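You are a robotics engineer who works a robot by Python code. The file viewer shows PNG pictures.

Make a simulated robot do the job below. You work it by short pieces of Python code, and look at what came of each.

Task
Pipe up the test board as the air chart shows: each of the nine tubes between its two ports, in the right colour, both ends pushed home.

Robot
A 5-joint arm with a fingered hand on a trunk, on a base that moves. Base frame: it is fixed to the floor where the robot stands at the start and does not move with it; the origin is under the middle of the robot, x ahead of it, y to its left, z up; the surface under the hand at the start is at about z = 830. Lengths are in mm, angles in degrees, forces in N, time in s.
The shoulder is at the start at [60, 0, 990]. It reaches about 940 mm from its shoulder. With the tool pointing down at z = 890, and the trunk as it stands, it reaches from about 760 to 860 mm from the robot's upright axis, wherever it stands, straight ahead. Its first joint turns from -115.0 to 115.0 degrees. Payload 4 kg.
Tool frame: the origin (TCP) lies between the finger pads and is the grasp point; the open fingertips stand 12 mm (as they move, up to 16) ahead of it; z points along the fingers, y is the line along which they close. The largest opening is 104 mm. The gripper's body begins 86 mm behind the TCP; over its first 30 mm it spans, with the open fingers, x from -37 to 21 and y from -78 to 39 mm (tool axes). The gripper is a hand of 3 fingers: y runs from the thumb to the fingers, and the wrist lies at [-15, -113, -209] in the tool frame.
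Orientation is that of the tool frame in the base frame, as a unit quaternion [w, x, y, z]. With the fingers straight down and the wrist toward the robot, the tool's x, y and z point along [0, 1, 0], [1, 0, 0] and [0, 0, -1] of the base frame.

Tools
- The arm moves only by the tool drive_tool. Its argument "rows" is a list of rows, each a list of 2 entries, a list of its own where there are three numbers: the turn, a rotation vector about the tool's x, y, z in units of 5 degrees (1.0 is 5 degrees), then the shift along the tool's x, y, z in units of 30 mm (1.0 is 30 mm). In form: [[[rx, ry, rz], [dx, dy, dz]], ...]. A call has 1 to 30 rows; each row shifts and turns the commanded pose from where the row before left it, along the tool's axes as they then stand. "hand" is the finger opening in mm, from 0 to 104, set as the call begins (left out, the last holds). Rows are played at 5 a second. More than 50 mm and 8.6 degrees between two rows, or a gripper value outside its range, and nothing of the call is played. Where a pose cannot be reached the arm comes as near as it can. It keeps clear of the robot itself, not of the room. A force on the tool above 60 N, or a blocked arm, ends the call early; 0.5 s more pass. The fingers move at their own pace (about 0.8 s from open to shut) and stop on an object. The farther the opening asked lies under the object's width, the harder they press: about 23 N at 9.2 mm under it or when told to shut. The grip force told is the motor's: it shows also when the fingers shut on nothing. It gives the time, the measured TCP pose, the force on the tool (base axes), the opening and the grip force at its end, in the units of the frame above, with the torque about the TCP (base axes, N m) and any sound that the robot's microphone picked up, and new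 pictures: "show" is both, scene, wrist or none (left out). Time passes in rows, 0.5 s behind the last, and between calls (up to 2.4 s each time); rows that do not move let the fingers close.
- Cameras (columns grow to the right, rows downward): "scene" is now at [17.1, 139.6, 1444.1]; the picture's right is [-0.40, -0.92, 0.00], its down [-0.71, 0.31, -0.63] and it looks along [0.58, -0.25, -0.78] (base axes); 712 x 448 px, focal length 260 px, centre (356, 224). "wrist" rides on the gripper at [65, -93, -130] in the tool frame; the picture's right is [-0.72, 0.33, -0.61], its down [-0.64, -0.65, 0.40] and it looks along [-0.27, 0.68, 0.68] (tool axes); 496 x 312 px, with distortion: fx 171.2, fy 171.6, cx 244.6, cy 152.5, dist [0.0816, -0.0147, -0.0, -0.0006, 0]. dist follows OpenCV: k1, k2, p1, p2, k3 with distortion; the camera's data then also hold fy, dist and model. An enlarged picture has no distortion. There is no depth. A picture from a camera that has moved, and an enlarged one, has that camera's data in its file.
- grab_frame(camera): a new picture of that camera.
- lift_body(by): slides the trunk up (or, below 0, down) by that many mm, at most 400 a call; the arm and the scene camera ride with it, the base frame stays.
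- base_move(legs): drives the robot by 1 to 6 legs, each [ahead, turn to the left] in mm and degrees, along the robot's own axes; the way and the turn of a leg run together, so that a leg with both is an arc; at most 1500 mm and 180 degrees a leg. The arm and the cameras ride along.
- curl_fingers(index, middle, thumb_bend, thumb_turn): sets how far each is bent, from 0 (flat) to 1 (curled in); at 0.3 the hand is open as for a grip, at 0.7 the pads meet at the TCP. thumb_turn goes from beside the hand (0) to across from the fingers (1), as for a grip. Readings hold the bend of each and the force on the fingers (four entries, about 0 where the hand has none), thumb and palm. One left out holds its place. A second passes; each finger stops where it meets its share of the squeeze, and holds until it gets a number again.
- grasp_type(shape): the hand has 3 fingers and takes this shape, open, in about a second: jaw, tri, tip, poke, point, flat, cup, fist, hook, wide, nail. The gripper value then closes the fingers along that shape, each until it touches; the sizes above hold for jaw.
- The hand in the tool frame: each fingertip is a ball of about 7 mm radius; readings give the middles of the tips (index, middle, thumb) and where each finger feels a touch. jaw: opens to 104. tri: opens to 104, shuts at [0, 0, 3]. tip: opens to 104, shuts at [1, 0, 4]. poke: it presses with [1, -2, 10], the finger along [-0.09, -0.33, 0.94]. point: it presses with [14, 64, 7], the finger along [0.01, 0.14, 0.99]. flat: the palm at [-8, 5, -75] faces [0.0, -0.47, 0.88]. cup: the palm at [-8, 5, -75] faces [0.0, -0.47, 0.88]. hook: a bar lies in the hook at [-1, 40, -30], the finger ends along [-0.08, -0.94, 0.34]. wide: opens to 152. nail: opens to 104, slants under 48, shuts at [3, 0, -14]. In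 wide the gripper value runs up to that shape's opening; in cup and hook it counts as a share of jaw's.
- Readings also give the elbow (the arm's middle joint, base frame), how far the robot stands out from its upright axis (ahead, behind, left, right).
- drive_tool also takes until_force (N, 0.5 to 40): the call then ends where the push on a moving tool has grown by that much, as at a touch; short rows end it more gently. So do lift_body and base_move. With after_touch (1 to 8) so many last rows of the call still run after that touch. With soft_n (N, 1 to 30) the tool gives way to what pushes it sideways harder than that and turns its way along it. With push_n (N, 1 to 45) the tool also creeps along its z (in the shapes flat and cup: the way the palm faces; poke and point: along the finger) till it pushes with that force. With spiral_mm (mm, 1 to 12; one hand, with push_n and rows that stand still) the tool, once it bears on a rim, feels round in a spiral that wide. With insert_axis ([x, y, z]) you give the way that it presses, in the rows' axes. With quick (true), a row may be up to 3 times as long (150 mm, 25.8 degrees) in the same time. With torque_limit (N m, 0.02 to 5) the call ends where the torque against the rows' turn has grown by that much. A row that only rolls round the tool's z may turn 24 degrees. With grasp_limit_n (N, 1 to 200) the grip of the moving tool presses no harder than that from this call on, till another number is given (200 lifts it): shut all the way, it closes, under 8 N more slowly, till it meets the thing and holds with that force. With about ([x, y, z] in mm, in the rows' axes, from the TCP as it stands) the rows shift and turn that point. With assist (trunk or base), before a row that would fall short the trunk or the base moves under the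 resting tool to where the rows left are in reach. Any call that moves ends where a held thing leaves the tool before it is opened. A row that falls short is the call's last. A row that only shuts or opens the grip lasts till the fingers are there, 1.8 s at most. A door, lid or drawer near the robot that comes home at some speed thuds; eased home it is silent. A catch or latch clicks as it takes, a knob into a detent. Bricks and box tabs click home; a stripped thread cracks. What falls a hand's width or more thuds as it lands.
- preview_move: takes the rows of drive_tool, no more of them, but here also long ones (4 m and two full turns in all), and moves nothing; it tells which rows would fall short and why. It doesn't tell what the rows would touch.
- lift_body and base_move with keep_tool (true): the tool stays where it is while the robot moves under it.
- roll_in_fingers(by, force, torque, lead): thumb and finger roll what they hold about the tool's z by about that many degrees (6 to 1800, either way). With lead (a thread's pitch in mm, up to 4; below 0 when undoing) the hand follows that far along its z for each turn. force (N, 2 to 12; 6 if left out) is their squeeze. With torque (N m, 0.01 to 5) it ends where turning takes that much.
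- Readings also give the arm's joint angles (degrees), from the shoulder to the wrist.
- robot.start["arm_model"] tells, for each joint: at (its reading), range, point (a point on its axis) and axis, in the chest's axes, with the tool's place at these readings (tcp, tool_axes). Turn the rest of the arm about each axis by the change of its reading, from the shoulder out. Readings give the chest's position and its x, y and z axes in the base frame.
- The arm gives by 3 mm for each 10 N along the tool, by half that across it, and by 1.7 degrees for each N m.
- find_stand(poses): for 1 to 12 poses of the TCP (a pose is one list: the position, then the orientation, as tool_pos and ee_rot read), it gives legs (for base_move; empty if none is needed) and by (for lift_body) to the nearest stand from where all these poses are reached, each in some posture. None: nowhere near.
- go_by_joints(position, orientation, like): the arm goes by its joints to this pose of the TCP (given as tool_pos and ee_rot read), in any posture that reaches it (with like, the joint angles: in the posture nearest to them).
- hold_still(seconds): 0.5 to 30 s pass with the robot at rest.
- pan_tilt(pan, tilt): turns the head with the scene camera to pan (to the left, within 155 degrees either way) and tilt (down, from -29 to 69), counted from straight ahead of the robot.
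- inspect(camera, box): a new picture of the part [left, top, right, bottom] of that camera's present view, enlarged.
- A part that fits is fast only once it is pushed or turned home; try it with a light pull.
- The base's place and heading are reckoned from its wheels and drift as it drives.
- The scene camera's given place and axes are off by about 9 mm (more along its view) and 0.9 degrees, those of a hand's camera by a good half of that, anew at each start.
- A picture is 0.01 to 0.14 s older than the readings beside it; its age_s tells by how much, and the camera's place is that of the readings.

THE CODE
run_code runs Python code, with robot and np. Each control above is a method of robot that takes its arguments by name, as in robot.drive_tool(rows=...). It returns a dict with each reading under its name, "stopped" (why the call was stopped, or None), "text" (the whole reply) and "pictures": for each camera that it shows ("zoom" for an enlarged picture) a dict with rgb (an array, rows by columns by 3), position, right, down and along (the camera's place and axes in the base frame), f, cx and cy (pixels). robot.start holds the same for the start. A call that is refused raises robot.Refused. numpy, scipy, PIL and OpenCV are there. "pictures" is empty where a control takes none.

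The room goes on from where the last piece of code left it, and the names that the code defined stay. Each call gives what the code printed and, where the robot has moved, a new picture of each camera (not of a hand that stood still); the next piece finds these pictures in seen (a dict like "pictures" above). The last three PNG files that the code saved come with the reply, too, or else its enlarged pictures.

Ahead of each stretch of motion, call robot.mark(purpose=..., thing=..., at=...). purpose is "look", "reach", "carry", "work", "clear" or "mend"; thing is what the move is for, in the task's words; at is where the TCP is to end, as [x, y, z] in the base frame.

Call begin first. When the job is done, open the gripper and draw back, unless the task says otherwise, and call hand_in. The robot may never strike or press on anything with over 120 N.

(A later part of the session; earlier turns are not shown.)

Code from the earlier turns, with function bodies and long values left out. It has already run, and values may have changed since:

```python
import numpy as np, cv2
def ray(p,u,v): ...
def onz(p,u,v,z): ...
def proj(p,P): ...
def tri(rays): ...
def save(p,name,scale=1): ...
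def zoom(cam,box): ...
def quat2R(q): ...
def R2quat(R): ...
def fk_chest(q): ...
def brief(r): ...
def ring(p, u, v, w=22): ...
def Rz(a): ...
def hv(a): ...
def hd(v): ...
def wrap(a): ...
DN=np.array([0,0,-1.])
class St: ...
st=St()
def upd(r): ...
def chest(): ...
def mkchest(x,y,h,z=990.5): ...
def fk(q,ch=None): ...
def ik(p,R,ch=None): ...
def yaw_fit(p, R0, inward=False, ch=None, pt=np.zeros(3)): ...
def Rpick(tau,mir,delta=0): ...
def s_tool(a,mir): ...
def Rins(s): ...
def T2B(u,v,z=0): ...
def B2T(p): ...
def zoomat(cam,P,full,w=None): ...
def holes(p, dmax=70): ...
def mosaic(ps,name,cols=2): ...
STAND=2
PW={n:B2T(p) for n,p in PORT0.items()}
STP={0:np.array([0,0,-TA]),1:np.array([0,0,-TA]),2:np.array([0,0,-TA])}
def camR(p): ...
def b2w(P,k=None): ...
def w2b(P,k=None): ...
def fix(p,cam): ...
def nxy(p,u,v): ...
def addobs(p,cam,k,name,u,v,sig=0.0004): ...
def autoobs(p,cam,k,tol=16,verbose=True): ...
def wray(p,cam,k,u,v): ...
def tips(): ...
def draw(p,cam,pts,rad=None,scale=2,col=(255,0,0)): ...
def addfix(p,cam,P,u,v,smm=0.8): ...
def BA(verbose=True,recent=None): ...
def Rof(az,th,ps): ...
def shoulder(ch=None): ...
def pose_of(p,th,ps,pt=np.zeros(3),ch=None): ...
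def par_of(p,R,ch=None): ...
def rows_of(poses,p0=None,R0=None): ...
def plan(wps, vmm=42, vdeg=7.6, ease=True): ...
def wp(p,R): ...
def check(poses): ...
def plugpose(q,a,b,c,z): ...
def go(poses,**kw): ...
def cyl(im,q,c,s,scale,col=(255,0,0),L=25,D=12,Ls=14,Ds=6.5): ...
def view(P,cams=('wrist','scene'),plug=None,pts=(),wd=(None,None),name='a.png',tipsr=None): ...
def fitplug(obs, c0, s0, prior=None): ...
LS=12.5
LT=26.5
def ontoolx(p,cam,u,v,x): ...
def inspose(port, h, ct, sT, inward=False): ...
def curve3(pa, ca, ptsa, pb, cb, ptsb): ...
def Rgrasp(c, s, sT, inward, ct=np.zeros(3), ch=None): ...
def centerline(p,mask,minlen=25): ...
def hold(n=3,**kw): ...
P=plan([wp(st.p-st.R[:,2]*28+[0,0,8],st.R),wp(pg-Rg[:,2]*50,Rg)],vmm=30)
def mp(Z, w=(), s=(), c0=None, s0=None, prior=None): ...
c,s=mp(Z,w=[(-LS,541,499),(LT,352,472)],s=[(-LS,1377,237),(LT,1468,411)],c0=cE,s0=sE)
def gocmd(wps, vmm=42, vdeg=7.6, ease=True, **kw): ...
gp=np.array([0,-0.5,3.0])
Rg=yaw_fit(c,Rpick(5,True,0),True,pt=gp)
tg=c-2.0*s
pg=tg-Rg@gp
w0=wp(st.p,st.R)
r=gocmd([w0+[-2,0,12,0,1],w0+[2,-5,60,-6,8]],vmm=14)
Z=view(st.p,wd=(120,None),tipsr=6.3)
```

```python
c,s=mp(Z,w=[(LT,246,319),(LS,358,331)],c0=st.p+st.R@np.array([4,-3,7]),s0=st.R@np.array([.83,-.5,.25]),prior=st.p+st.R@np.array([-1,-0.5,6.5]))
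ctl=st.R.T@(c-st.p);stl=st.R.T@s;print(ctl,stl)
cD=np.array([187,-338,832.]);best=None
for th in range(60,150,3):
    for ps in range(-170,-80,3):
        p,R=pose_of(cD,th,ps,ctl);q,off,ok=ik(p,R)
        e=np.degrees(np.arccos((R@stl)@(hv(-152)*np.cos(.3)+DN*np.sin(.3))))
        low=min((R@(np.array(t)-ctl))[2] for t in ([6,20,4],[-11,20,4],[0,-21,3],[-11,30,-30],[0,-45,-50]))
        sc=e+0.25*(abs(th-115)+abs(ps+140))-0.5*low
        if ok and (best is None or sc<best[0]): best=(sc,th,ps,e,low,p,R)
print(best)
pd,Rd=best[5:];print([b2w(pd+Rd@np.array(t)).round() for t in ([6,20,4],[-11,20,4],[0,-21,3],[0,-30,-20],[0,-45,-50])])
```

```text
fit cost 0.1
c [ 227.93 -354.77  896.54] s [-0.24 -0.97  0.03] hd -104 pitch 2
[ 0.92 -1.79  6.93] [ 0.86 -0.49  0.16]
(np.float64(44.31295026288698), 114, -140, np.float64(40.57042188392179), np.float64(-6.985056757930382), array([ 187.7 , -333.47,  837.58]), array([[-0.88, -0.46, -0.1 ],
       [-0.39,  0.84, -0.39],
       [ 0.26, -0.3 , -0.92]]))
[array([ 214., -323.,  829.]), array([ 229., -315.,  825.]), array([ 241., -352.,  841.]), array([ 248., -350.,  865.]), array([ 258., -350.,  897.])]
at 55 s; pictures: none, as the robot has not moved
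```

```python
best=None
HP=([6,20,4],[-11,20,4],[0,-21,3],[-11,26,-13],[-11,34,-32],[-12,38,-80],[0,-30,-20],[0,-45,-50])
for th in range(60,150,3):
    for ps in range(-170,-60,3):
        p,R=pose_of(cD,th,ps,ctl);q,off,ok=ik(p,R)
        e=np.degrees(np.arccos((R@stl)@(hv(-150)*np.cos(.3)+DN*np.sin(.3))))
        W=[b2w(p+R@np.array(t)) for t in HP];clear=all(w[0]<252 or w[2]>850 for w in W)
        sc=e+0.2*(abs(th-115)+abs(ps+135))
        if ok and clear and (best is None or sc<best[0]): best=(sc,th,ps,e,p,R)
print(best[:4]);pd,Rd=best[4:];print([b2w(pd+Rd@np.array(t)).round() for t in HP],ik(pd,Rd))
robot.mark(purpose='mend',thing='white tube',at=pd.tolist())
r=gocmd([wp(pd,Rd)+[8,0,30,0,-6],wp(pd,Rd)],vmm=25);print(r['finger forces'],r.get('touch'))
r=hold(1,hand=30)
r=gocmd([wp(st.p-st.R[:,2]*30+[0,0,12],st.R)],vmm=25)
Z=view(cD,wd=(180,None))
```

```text
(np.float64(37.70039396918482), 105, -131, np.float64(34.900393969184826))
[array([ 217., -322.,  826.]), array([ 233., -316.,  823.]), array([ 238., -352.,  844.]), array([ 231., -303.,  835.]), array([ 228., -287.,  848.]), array([ 228., -260.,  888.]), array([ 242., -348.,  868.]), array([ 248., -346.,  901.])] (array([  -5.05,   -2.88,    0.  ,  146.61,    0.  ,   51.26, -131.  ]), np.float64(0.005840451239672772), True)
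t 57 stop None pos [ 188.6 -333.7  835.8] err [ 0.86 -0.77 -1.28] rot err 0.2 F [0.7, 0.2, -0.3] gap 0.1 grip 4.5
[2.1, 2.4, 0.0, 0.0, 3.7, 0.1] [[1.7, 2.1, 6.9], [-9.2, 6.2, 5.8], [-2.0, -3.9, 6.6]]
t 58 None gap 29.5 grip 0.0 [0.0, 0.0, 0.0, 0.0, 0.0, 0.1] [[6.3, 21.4, 3.8], [-11.4, 21.7, 4.5], [0.1, -22.7, 2.6]] None [0.12, 0.22, -0.13]
t 59 stop None pos [ 192.2 -320.   874.7] err [ 1.82 -0.73  0.46] rot err 0.5 F [-0.6, -0.3, 0.3] gap 29.5 grip 0.1
at 59 s; pictures: scene, wrist, a.png
```

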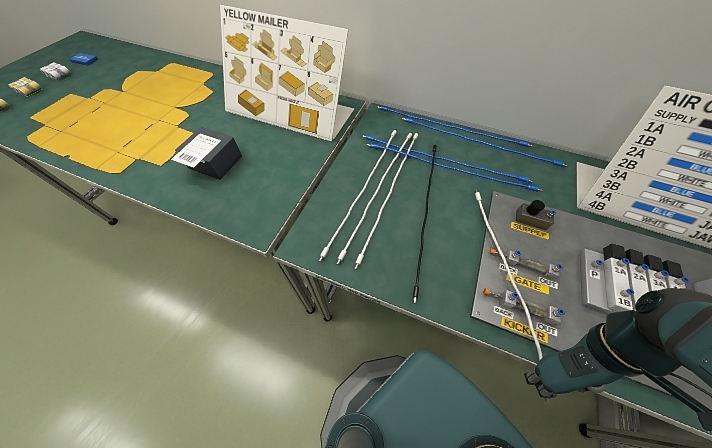

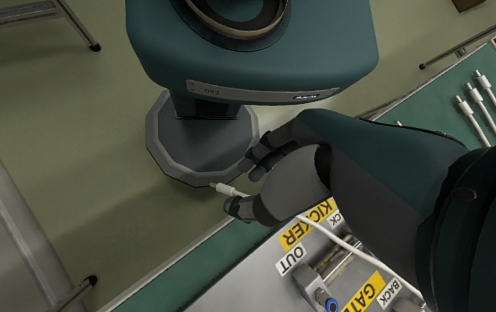

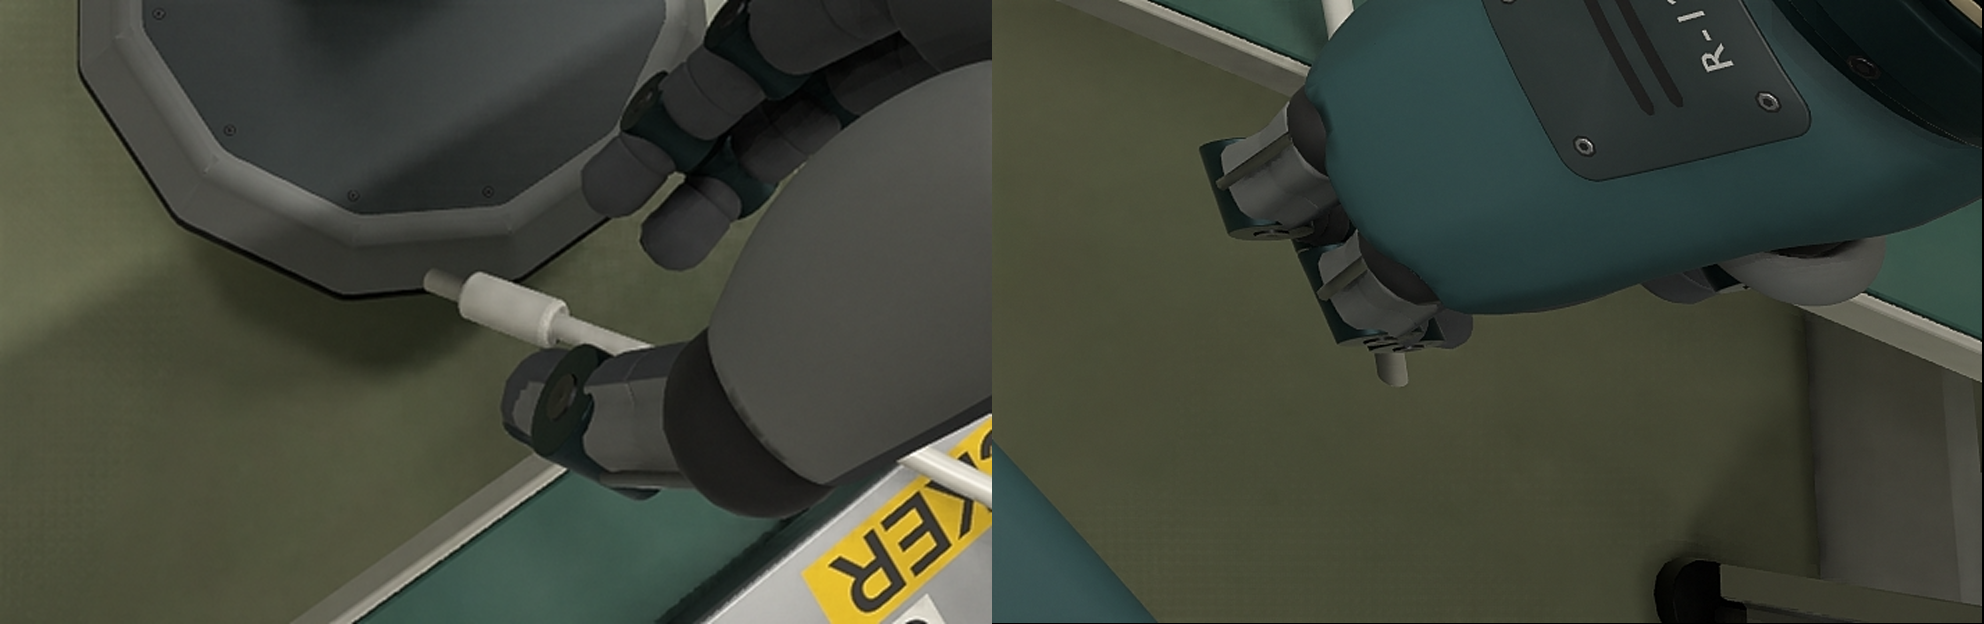

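```python
c,s=mp(Z,w=[(LT,429,279),(-LS,553,323)],s=[(LT,1393,379)],c0=np.array([183,-325,822.]),s0=hv(-155)*.9+DN*.4)
print(tri([ray(fix(Z['wrist'],'wrist'),429/2,279/2),ray(fix(Z['scene'],'scene'),(1393-992)/1.39,379/1.39)]))
q=fix(Z['scene'],'scene');print([onz(q,(1340-992)/1.39,15/1.39,z) for z in (835,840)],b2w(c))
def sT_of(a,k,mir=True):
    v=s_tool(a,mir)*np.cos(np.radians(k));v[1]=np.sin(np.radians(k));return v
for a_ in (30,35,40,45,50):
    ct_=np.array([-1.5,0,-4.])
    Rs=Rgrasp(c,s,sT_of(a_,0),True,ct_)
    if Rs:
        R=Rs[0];p=c-R@ct_
        print(a_,R[:,1],ik(p,R)[::2],[b2w(p+R@np.array(t)).round()[[0,2]] for t in HP],b2w(p+R@np.array([65,-93,-130])).round())
```

```text
fit cost 0.4
c [ 190.42 -330.4   806.15] s [-0.65 -0.4  -0.65] hd -148 pitch -40
(array([ 173.23, -341.1 ,  789.02]), [0.19093302999209952, 0.19093302999198294])
[array([ 240.19, -307.7 ,  835.  ]), array([ 238.86, -304.77,  840.  ])] [ 232.75 -331.09  806.15]
30 [ 0.04  0.83 -0.56] (array([  -5.73,    0.87,    0.  ,  150.55,    0.  ,   36.29, -109.17]), False) [array([224., 789.]), array([240., 787.]), array([231., 812.]), array([242., 798.]), array([244., 809.]), array([251., 846.]), array([234., 836.]), array([239., 869.])] [ 186. -335.  970.]
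35 [ 0.1  0.8 -0.6] (array([  -5.73,   -3.47,    0.  ,  154.89,    0.  ,   29.96, -109.54]), False) [array([225., 788.]), array([242., 788.]), array([231., 813.]), array([243., 798.]), array([244., 808.]), array([247., 844.]), array([231., 837.]), array([232., 870.])] [ 170. -329.  964.]
40 [ 0.14  0.77 -0.62] (array([  -5.74,   -7.39,    0.  ,  159.06,    0.  ,   23.76, -110.43]), False) [array([227., 787.]), array([244., 788.]), array([230., 814.]), array([243., 798.]), array([243., 808.]), array([242., 843.]), array([229., 837.]), array([226., 870.])] [ 155. -324.  957.]
45 [ 0.18  0.74 -0.64] (array([  -5.74,  -10.89,    0.  ,  163.13,    0.  ,   17.48, -111.65]), False) [array([228., 786.]), array([245., 789.]), array([230., 814.]), array([244., 798.]), array([242., 807.]), array([237., 840.]), array([226., 837.]), array([221., 869.])] [ 141. -320.  949.]
50 [ 0.22  0.72 -0.66] (array([  -5.74,  -13.87,    0.  ,  167.12,    0.  ,   10.89, -113.1 ]), False) [array([230., 785.]), array([246., 790.]), array([230., 815.]), array([244., 798.]), array([241., 806.]), array([232., 837.]), array([224., 837.]), array([215., 868.])] [ 129. -317.  940.]
at 59 s; pictures: none, as the robot has not moved
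```

```python
def handpts(gap=24):
    g=gap/2+8.5;P=[]
    for x in (6,-11):
        ch=np.array([[x,g,4],[x,g+4,-13.5],[x,g+10,-32],[x*1.1,34,-80]])
        for i in range(3):
            for t in np.linspace(0,1,4 if i<2 else 7)[:-1]: P.append(np.r_[ch[i]+(ch[i+1]-ch[i])*t,6.5 if i==0 and t<.5 else 8.5])
    ch=np.array([[0,-g-1,3],[0,-g-8,-20],[0,-g*.5-30,-51],[0,-32,-80],[-3,-25,-105]]);rd=[7,9,11,20,22]
    for i in range(4):
        for t in np.linspace(0,1,5)[:-1]: P.append(np.r_[ch[i]+(ch[i+1]-ch[i])*t,rd[i]+(rd[i+1]-rd[i])*t])
    for t in np.linspace(0,1,7): P.append(np.r_[np.array([-3,26,-82])*(1-t)+np.array([-12,-50,-128])*t,17+13*t])
    P+=[[-15,-66,-146,42],[-15,-90,-178,48],[-15,-113,-209,52],[68,-100,-137,26],[35,-88,-143,10]]
    return np.array(P,float)
def tabledist(W):
    du=266.3-W[:,0];dz=W[:,2]-832
    d=np.where((du>0)&(dz>0),np.hypot(du,dz),np.maximum(du,dz))
    B=np.c_[np.maximum(np.maximum(302-W[:,0],W[:,0]-675),0),np.maximum(np.maximum(-790-W[:,1],W[:,1]+165),0),np.maximum(W[:,2]-841,0)]
    return np.minimum(d,np.where(np.linalg.norm(B,axis=1)>0,np.linalg.norm(B,axis=1),W[:,2]-841))
def portdist(W,skip=()):
    d=np.full(len(W),999.)
    for n,P in PW.items():
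        if n in skip: continue
        top=P[2]+(27 if n in PLUGGED else 0)
        d=np.minimum(d,np.hypot(np.maximum(np.hypot(W[:,0]-P[0],W[:,1]-P[1])-7,0),np.maximum(W[:,2]-top,0)))
        d=np.minimum(d,np.hypot(np.maximum(np.hypot(W[:,0]-P[0],W[:,1]-P[1])-18,0),np.maximum(W[:,2]-(P[2]-20),0)))
    return d
PLUGGED=set()
def clear(p,R,gap=24,skip=()):
    H=handpts(gap);s_=STP[STAND];W=(Rz(s_[2])@(p[:,None]+R@H[:,:3].T)).T+[s_[0],s_[1],0]
    d=np.minimum(tabledist(W),portdist(W,skip))-H[:,3];k=int(np.argmin(d));return round(float(d[k]),1),H[k,:3].round().tolist()
for k_ in (-8,0):
  for a_ in (30,35,40,45,50):
    for R in Rgrasp(c,s,sT_of(a_,k_),True,ct_)[:2]:
        p=c-R@ct_;q,off,ok=ik(p,R)
        if ok: print(k_,a_,R[:,1],q.round(),np.round(par_of(p,R)),clear(p,R))
```

```text
-8 30 [-0.61  0.67  0.41] [  -3.   37.    0.  119.    0.   88. -160.] [ 154. -160.] (-17.6, [0.0, -37.0, -43.0])
-8 35 [-0.64  0.59  0.49] [  -2.   39.    0.  118.    0.   91. -168.] [ 157. -168.] (-21.0, [0.0, -37.0, -43.0])
0 30 [-0.64  0.75  0.17] [  -3.   27.    0.  127.    0.   76. -155.] [ 140. -155.] (-10.7, [0.0, -34.0, -36.0])
0 35 [-0.7   0.66  0.29] [  -2.   30.    0.  125.    0.   81. -165.] [ 145. -165.] (-12.9, [0.0, -34.0, -36.0])
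0 50 [-0.76  0.38  0.53] [  2.  39.   0. 117.   0.  93. 171.] [159. 171.] (-22.8, [0.0, -37.0, -43.0])
at 59 s; pictures: none, as the robot has not moved
```

```python
def ak(v): return np.degrees(np.arctan2(v[0],v[2])),np.degrees(np.arcsin(v[1]))
for th in range(100,136,5):
    for ps in range(-165,-110,8):
        p,R=pose_of(c,th,ps,ct_);q,off,ok=ik(p,R);a_,k_=ak(R.T@s);cl=clear(p,R,22)
        if ok and cl[0]>-2 and -14<k_<14: print(th,ps,'a %.0f k %.0f'%(a_,k_),cl,q.round())
```

```text
105 -117 a 29 k 3 (14.3, [-12.0, 32.0, -64.0]) [  -6.    5.    0.  146.    0.   43. -117.]
110 -141 a 38 k 11 (10.4, [0.0, -31.0, -28.0]) [  -5.    6.    0.  145.    0.   48. -141.]
110 -133 a 34 k 8 (11.6, [0.0, -31.0, -28.0]) [  -5.    7.    0.  145.    0.   48. -133.]
110 -125 a 30 k 5 (12.9, [0.0, -31.0, -28.0]) [  -6.    8.    0.  144.    0.   48. -125.]
110 -117 a 25 k 2 (12.0, [-12.0, 32.0, -64.0]) [  -6.    9.    0.  143.    0.   48. -117.]
115 -149 a 38 k 12 (6.3, [0.0, -31.0, -28.0]) [  -4.    9.    0.  143.    0.   53. -149.]
115 -141 a 35 k 9 (7.4, [0.0, -31.0, -28.0]) [  -5.   10.    0.  142.    0.   53. -141.]
115 -133 a 31 k 6 (8.6, [0.0, -31.0, -28.0]) [  -5.   11.    0.  141.    0.   53. -133.]
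115 -125 a 26 k 3 (9.9, [0.0, -31.0, -28.0]) [  -6.   12.    0.  141.    0.   53. -125.]
115 -117 a 22 k 1 (9.7, [-12.0, 32.0, -64.0]) [  -6.   12.    0.  140.    0.   53. -117.]
120 -157 a 39 k 13 (2.5, [0.0, -31.0, -28.0]) [  -3.   12.    0.  140.    0.   58. -157.]
120 -149 a 35 k 10 (3.5, [0.0, -31.0, -28.0]) [  -4.   13.    0.  139.    0.   58. -149.]
120 -141 a 32 k 7 (4.5, [0.0, -31.0, -28.0]) [  -5.   13.    0.  139.    0.   58. -141.]
120 -133 a 27 k 4 (5.7, [0.0, -31.0, -28.0]) [  -5.   14.    0.  138.    0.   58. -133.]
120 -125 a 23 k 2 (7.0, [0.0, -31.0, -28.0]) [  -6.   15.    0.  137.    0.   57. -125.]
120 -117 a 18 k -0 (7.5, [-12.0, 32.0, -64.0]) [  -6.   16.    0.  137.    0.   57. -117.]
125 -165 a 41 k 13 (-0.6, [0.0, -34.0, -36.0]) [  -2.   15.    0.  137.    0.   63. -165.]
125 -157 a 37 k 10 (0.0, [0.0, -34.0, -36.0]) [  -3.   16.    0.  137.    0.   63. -157.]
125 -149 a 33 k 7 (0.7, [0.0, -34.0, -36.0]) [  -4.   16.    0.  136.    0.   63. -149.]
125 -141 a 29 k 4 (1.5, [0.0, -34.0, -36.0]) [  -5.   17.    0.  136.    0.   62. -141.]
125 -133 a 24 k 2 (2.5, [0.0, -34.0, -36.0]) [  -5.   18.    0.  135.    0.   62. -133.]
125 -125 a 20 k -0 (3.4, [0.0, -34.0, -36.0]) [  -6.   19.    0.  134.    0.   62. -125.]
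125 -117 a 15 k -2 (4.5, [0.0, -34.0, -36.0]) [  -6.   20.    0.  134.    0.   62. -117.]
130 -133 a 21 k -0 (-1.4, [0.0, -34.0, -36.0]) [  -5.   22.    0.  132.    0.   67. -133.]
130 -125 a 16 k -2 (-0.4, [0.0, -34.0, -36.0]) [  -6.   22.    0.  131.    0.   66. -125.]
130 -117 a 11 k -3 (0.7, [0.0, -34.0, -36.0]) [  -6.   23.    0.  130.    0.   66. -117.]
at 59 s; pictures: none, as the robot has not moved
```

```python
CTP=np.array([-2.2,0.5,3.5])
pg,Rg=pose_of(c,118,-119,CTP);print(ak(Rg.T@s),clear(pg,Rg,28),ik(pg,Rg))
robot.mark(purpose='reach',thing='white tube',at=pg.tolist())
r=gocmd([wp(pg-Rg[:,2]*28+Rg[:,0]*8,Rg),wp(pg,Rg)],vmm=22,hand=26)
Z=view(c,plug=(c,s),wd=(120,None),tipsr=6.3);print(r['finger forces'])
```

```text
(np.float64(21.094007645931622), np.float64(1.2045064209626954)) (10.0, [0.0, -30.0, -20.0]) (array([  -6.56,   13.2 ,    0.  ,  138.01,    0.  ,   56.81, -119.  ]), np.float64(0.002765953701445777), True)
t 61 stop None pos [ 191.2 -330.   810.1] err [ 1.46 -0.42 -0.07] rot err 0.4 F [-0.9, -0.4, 1.4] gap 26.2 grip 0.0
[0.0, 0.0, 0.1, 0.1, 0.0, 0.1]
at 61 s; pictures: scene, wrist, a.png
```

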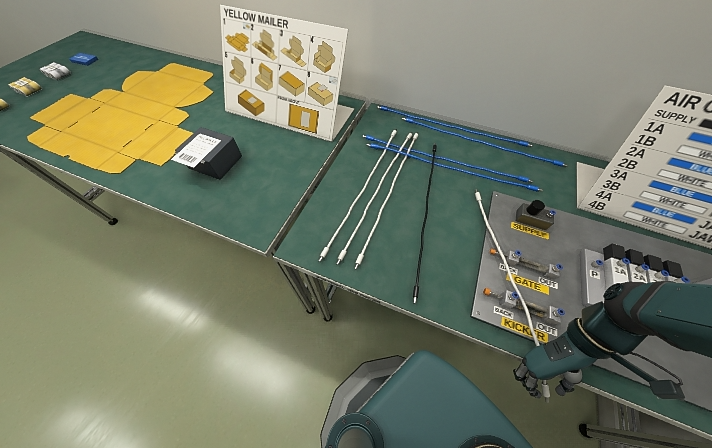

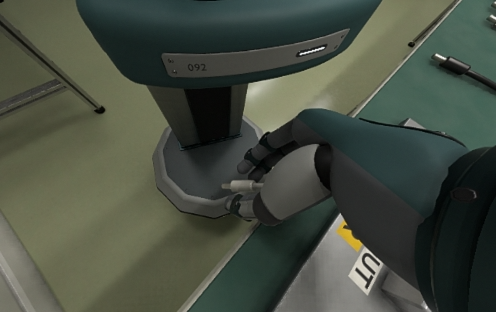

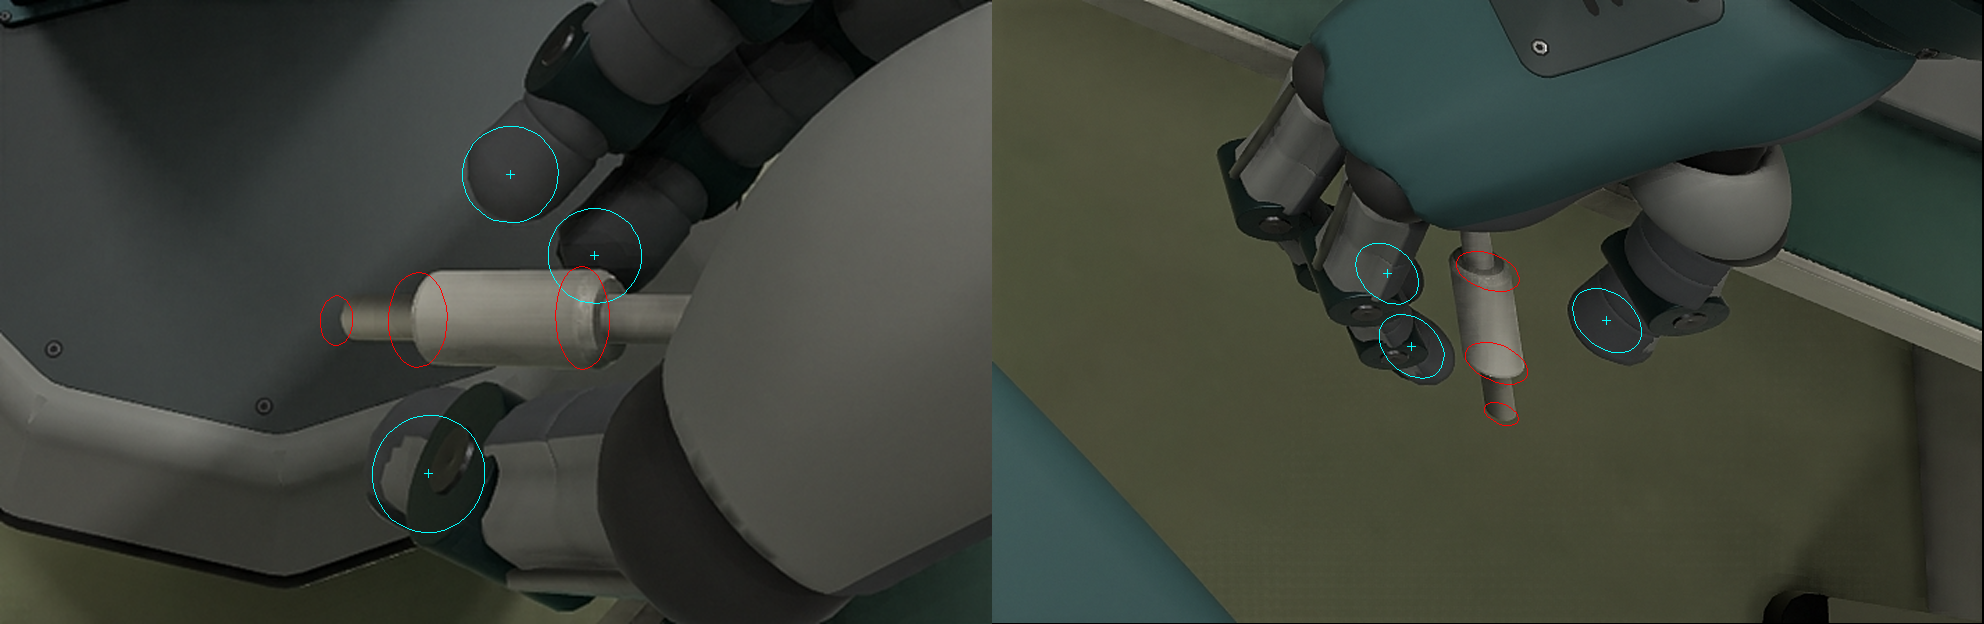

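```python
c,s=mp(Z,w=[(LT,357,316),(LS,441,318),(-LS,598,318)],s=[(LT,1500,412),(LS,1495,359),(-LS,1480,264)],c0=c,s0=s)
ctl=st.R.T@(c-st.p);stl=st.R.T@s;print(ctl,stl,ak(stl))
d=ctl-CTP;d[1]=0;print('shift',d)
```

```text
fit cost 8.7
c [ 191.69 -328.97  806.8 ] s [-0.66 -0.4  -0.63] hd -149 pitch -39
[-1.91  1.96  2.18] [0.38 0.02 0.93] (np.float64(22.185828921595498), np.float64(1.2556195749176924))
shift [ 0.29  0.   -1.32]
at 61 s; pictures: none, as the robot has not moved
```

```python
pc,Rc=st.cmd;pc=pc+Rc@np.array([-1.0,0,-1.8])
r=gocmd([wp(pc,Rc)],hand=0,grasp_limit_n=16)
r=hold(5)
Z=view(st.p,wd=(120,None),tipsr=6.3)
```

```text
t 61 stop None pos [ 191.5 -328.6  809.8] err [ 0.24  0.14 -1.48] rot err 0.3 F [1.0, 0.6, -0.3] gap 13.6 grip 0.1
t 62 None gap 3.6 grip 11.0 [5.0, 6.7, 0.1, 0.0, 8.1, 0.0] [[5.9, 1.8, 3.6], [-12.2, 10.5, 3.8], [1.2, -9.2, 2.3]] [[2.2, 0.2, 4.6], [-9.3, 6.1, 2.8], [-0.7, -3.8, 3.5]] [0.35, -0.05, 0.16]
at 63 s; pictures: scene, wrist, a.png
```

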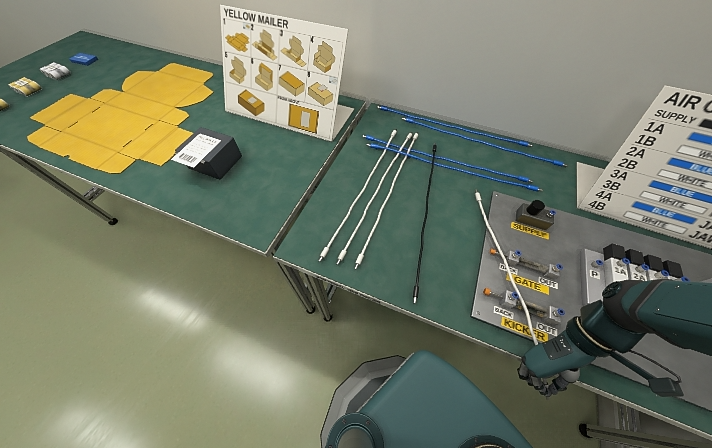

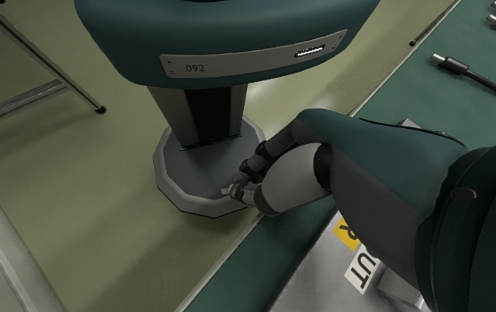

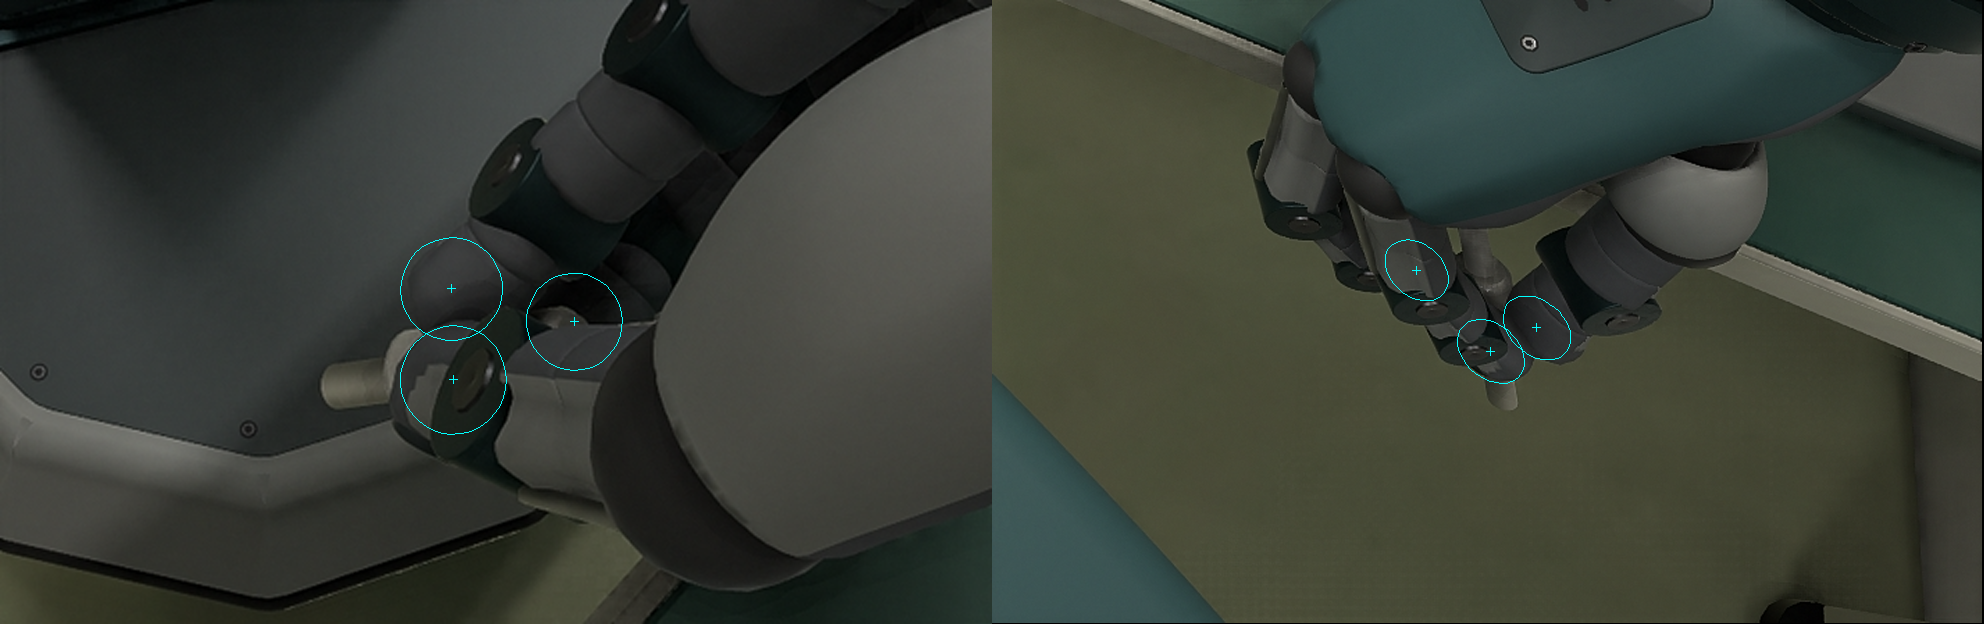

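```python
robot.mark(purpose='carry',thing='white tube',at=(w2b(PW['4B'])+[0,0,13]).tolist())
w0=wp(*st.cmd)
r=gocmd([w0+[-5,0,40,0,0],w0+[25,-30,130,0,-10]],vmm=30);print(r['finger forces'],r['fingertips'],r.get('touch'),r['bend'])
Z=view(st.p,wd=(120,None),tipsr=6.3)
```

```text
t 65 stop None pos [ 219.  -359.8  942.2] err [ 2.74 -1.06  0.92] rot err 0.3 F [0.0, 0.0, -0.7] gap 1.4 grip 15.6
[0.0, 9.3, 0.0, 0.0, 15.0, 0.0] [[8.5, 0.2, 2.1], [-12.4, 8.6, 3.9], [1.1, -8.2, 1.7]] [None, [-9.9, 5.9, 3.0], [1.4, -4.0, 3.6]] [0.72, 0.68, 0.69, 1.0]
at 65 s; pictures: scene, wrist, a.png
```

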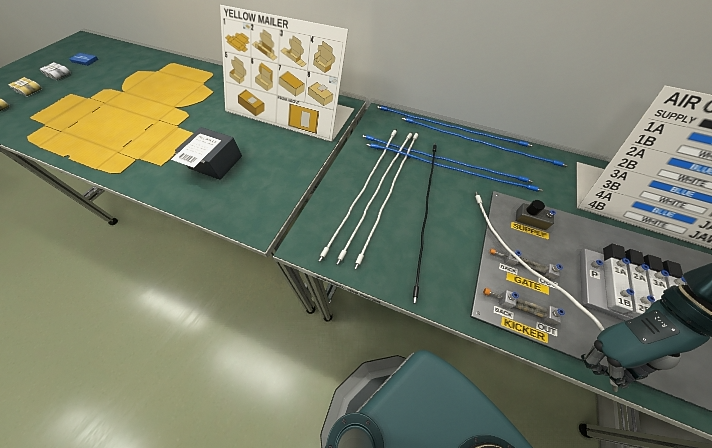

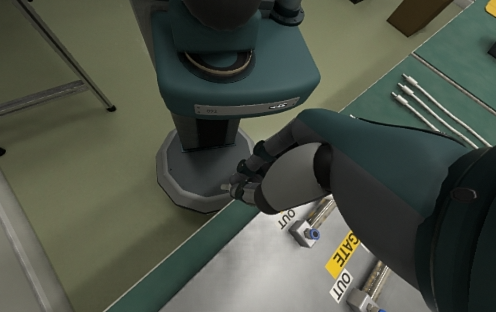

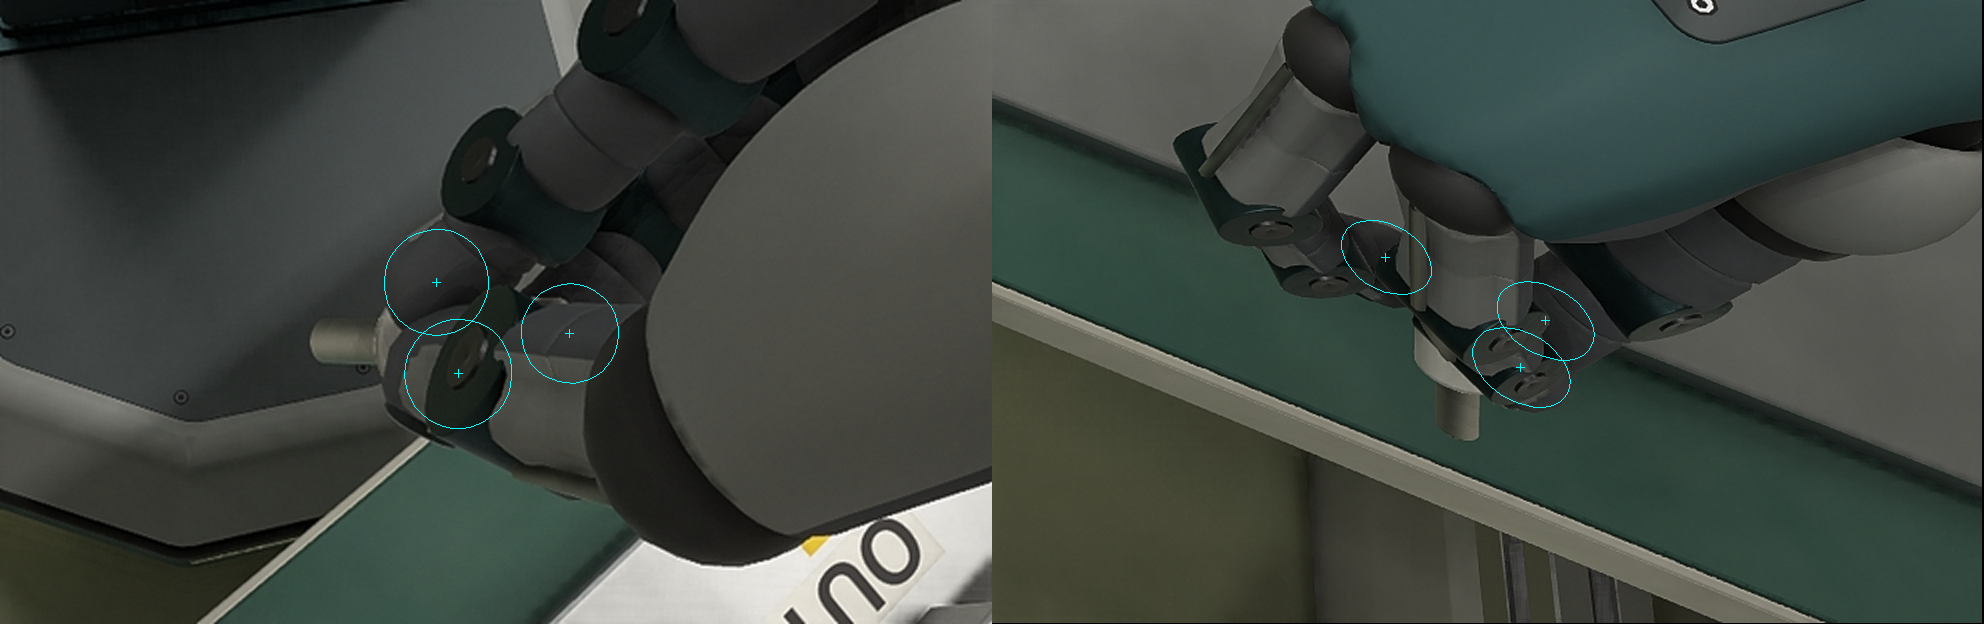

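```python
c,s=mp(Z,w=[(LT,322,340),(LS,400,345)],s=[(LT,1458,430),(LS,1450,372)],c0=st.p+st.R@np.array([-3,0,3]),s0=st.R@np.array([.4,0,.9]),prior=st.p+st.R@np.array([-4.7,0.5,3.3]))
ctl=st.R.T@(c-st.p);stl=st.R.T@s;print(ctl,stl,ak(stl),'tip',ctl+LT*stl)
Z2=view(st.p,plug=(c,s),wd=(120,None),tipsr=6.3)
for inw in (False,True):
    p,R=inspose('4B',8,ctl,stl,inw);print(p,ik(p,R),np.round(par_of(p,R)),clear(*inspose('4B',-14,ctl,stl,inw),12,('4B',)),'tube exit hd',hd(-R[:,0]))
```

```text
fit cost 3.4
c [ 218.92 -361.09  932.78] s [-0.6  -0.39 -0.7 ] hd -147 pitch -44
[-3.11  1.66  8.83] [0.37 0.04 0.93] (np.float64(21.81498352705947), np.float64(2.43526046990865)) tip [ 6.73  2.79 33.41]
[ 390.86 -552.63  941.32] (array([  9.36,   7.16,   0.  , 118.6 ,   0.  ,  14.28, -35.31]), np.float64(0.006750943197795434), True) [ 50. -35.] (21.2, [6.0, 14.0, 4.0]) tube exit hd -103.92799532357625
[ 390.   -565.23  941.32] (array([ 12.25,  50.82,   0.  ,  50.06,   0.  , 119.1 , 144.68]), np.float64(0.00415165320788164), False) [130. 145.] (23.8, [-11.0, 14.0, 4.0]) tube exit hd 73.18687998415662
at 67 s; pictures: a.png
```

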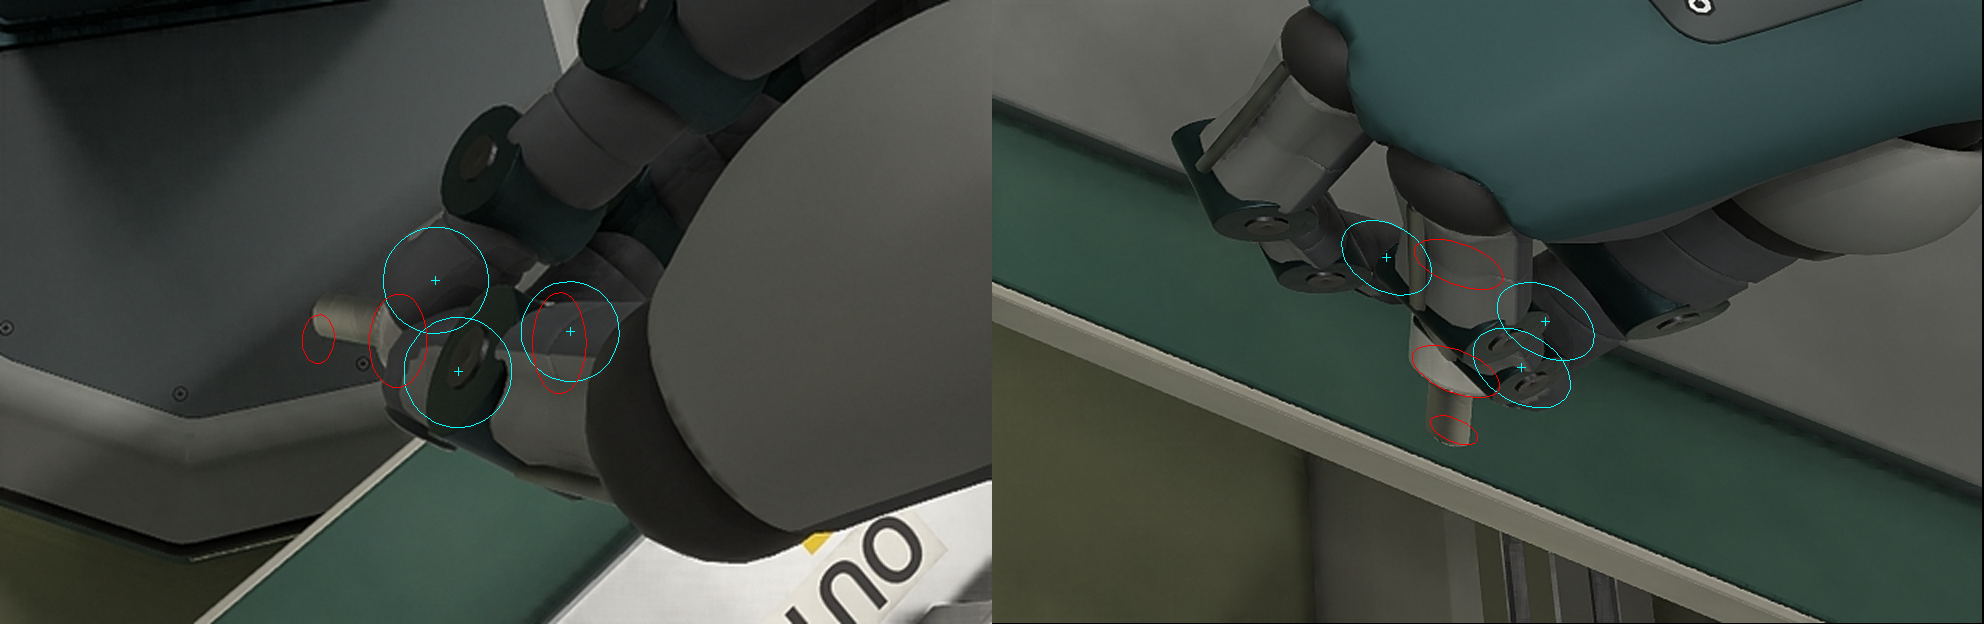

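```python
robot.mark(purpose='mend',thing='white tube',at=[191,-329,815])
r=gocmd([w0+[0,-3,45,0,0],w0+[0,0,8,0,0]],vmm=40,grasp_limit_n=8);print(r['finger forces'],r['fingertips'],r.get('touch'),r['bend'])
def curl(**kw):
    r=upd(robot.curl_fingers(**kw));print('t %.0f'%r['clock'],r['stopped'],'gap',r['finger_gap'],'grip',r['grip_force'],r['bend'],r['finger forces'],r['fingertips'],r.get('touch'));return r
def snap(w=100):
    full=robot.grab_frame(camera='wrist')['pictures']['wrist'];z=zoom('wrist',[190,155,190+w,155+w*312/496]);return draw(z,'wrist',tips(),6.3,1.5,(0,255,255))
ims=[snap()]
curl(index=0.675,middle=0.675);ims.append(snap())
curl(thumb_bend=0.74);ims.append(snap())
hold(8);ims.append(snap())
mosaic(ims,'a.png')
```

```text
t 69 stop None pos [ 191.7 -329.8  820.3] err [ 0.44 -1.06  1.02] rot err 0.3 F [-0.1, -0.5, -1.7] gap 0.2 grip 8.4
[0.0, 6.8, 0.1, 0.1, 8.4, 0.1] [[6.4, -0.4, 2.5], [-12.4, 8.6, 3.9], [-1.5, -10.1, 3.0]] [None, [-9.8, 4.4, 3.9], [-2.4, -4.8, 2.4]] [0.72, 0.69, 0.69, 1.0]
t 70 None gap 5.3 grip 1.5 [0.68, 0.67, 0.69, 1.0] [0.0, 1.9, 0.1, 0.0, 1.9, 0.1] [[5.3, 8.3, 3.9], [-11.6, 9.3, 5.0], [-0.6, -11.7, 3.6]] [None, [-9.5, 3.7, 4.2], [-2.8, -6.2, 4.1]]
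t 71 None gap 2.2 grip 4.7 [0.66, 0.64, 0.73, 1.0] [0.2, 4.3, 0.0, 0.0, 4.1, 0.2] [[5.9, 11.5, 4.2], [-12.8, 13.9, 5.4], [0.5, -4.7, 2.1]] [None, [-10.2, 9.0, 3.8], [-1.5, 0.0, 2.7]]
t 73 None gap 2.2 grip 4.8 [0.2, 4.2, 0.0, 0.1, 4.1, 0.0] [[5.9, 11.5, 4.2], [-12.8, 13.9, 5.4], [0.5, -4.7, 2.1]] [None, [-10.3, 8.6, 3.9], [-1.9, 0.1, 3.1]] [-0.14, 0.06, -0.12]
at 73 s; pictures: scene, wrist, a.png
```

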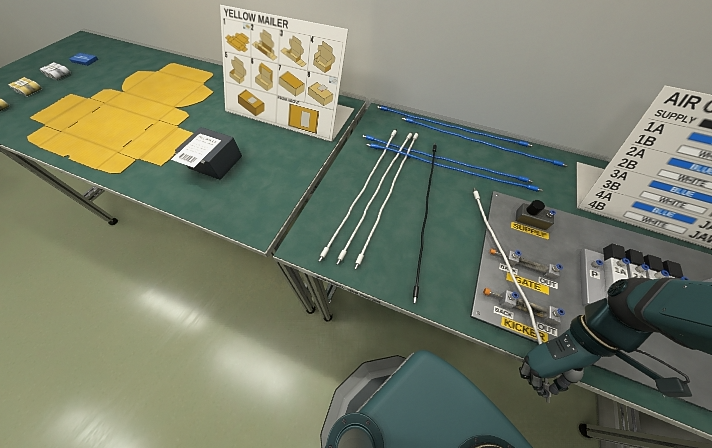

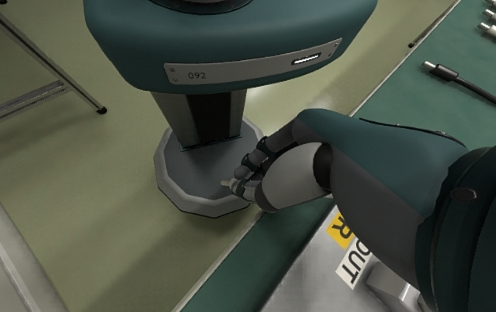

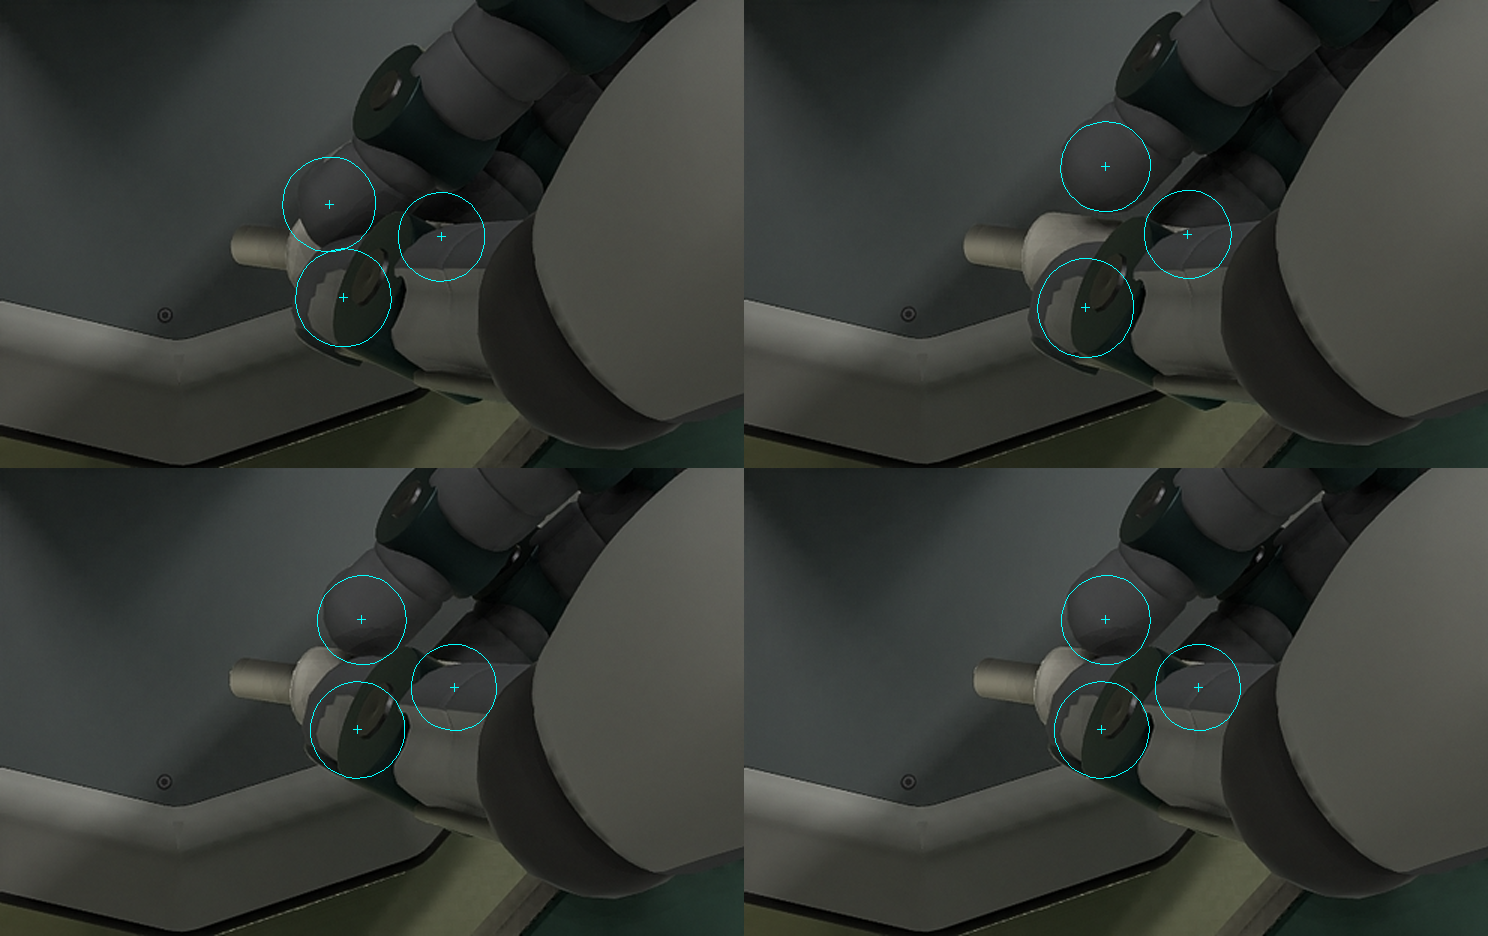

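```python
ims=[]
curl(index=0.69,middle=0.72);ims.append(snap())
robot.mark(purpose='carry',thing='white tube',at=(w2b(PW['4B'])+[0,0,13]).tolist())
r=gocmd([w0+[-3,0,45,0,0],w0+[25,-30,130,-10,10]],vmm=35,grasp_limit_n=200);print(r['finger forces'],r['fingertips'],r.get('touch'),r['bend']);ims.append(snap())
hold(5);ims.append(snap())
mosaic(ims,'b.png')
Z=view(st.p,wd=(120,None),tipsr=6.3)
```

```text
t 74 None gap 0.0 grip 5.1 [0.7, 0.64, 0.72, 1.0] [2.2, 4.1, 0.0, 0.0, 4.4, 0.0] [[6.0, 7.1, 3.9], [-12.7, 12.9, 5.3], [0.5, -4.7, 2.1]] [[0.9, 6.3, 6.7], [-8.6, 9.2, 4.0], [-2.4, -1.5, 3.2]]
t 75 stop None pos [ 216.7 -358.6  940.1] err [ 0.44  0.14 -1.18] rot err 0.2 F [0.6, 0.2, -0.1] gap 0.6 grip 5.2
[0.8, 5.0, 0.1, 0.0, 4.1, 0.0] [[5.5, 11.5, 4.0], [-11.6, 14.1, 6.1], [1.1, -4.5, 1.2]] [[0.7, 7.2, 5.0], [-9.7, 10.0, 3.9], [-1.6, -0.1, 4.2]] [0.67, 0.63, 0.73, 1.0]
t 77 None gap 0.3 grip 5.0 [0.6, 4.9, 0.0, 0.1, 4.4, 0.0] [[5.5, 11.5, 4.0], [-11.6, 14.1, 6.1], [1.1, -4.5, 1.2]] [[0.8, 6.4, 6.4], [-9.8, 9.6, 3.2], [-1.9, -0.2, 3.7]] [0.14, -0.01, -0.22]
at 77 s; pictures: scene, wrist, b.png, a.png
```

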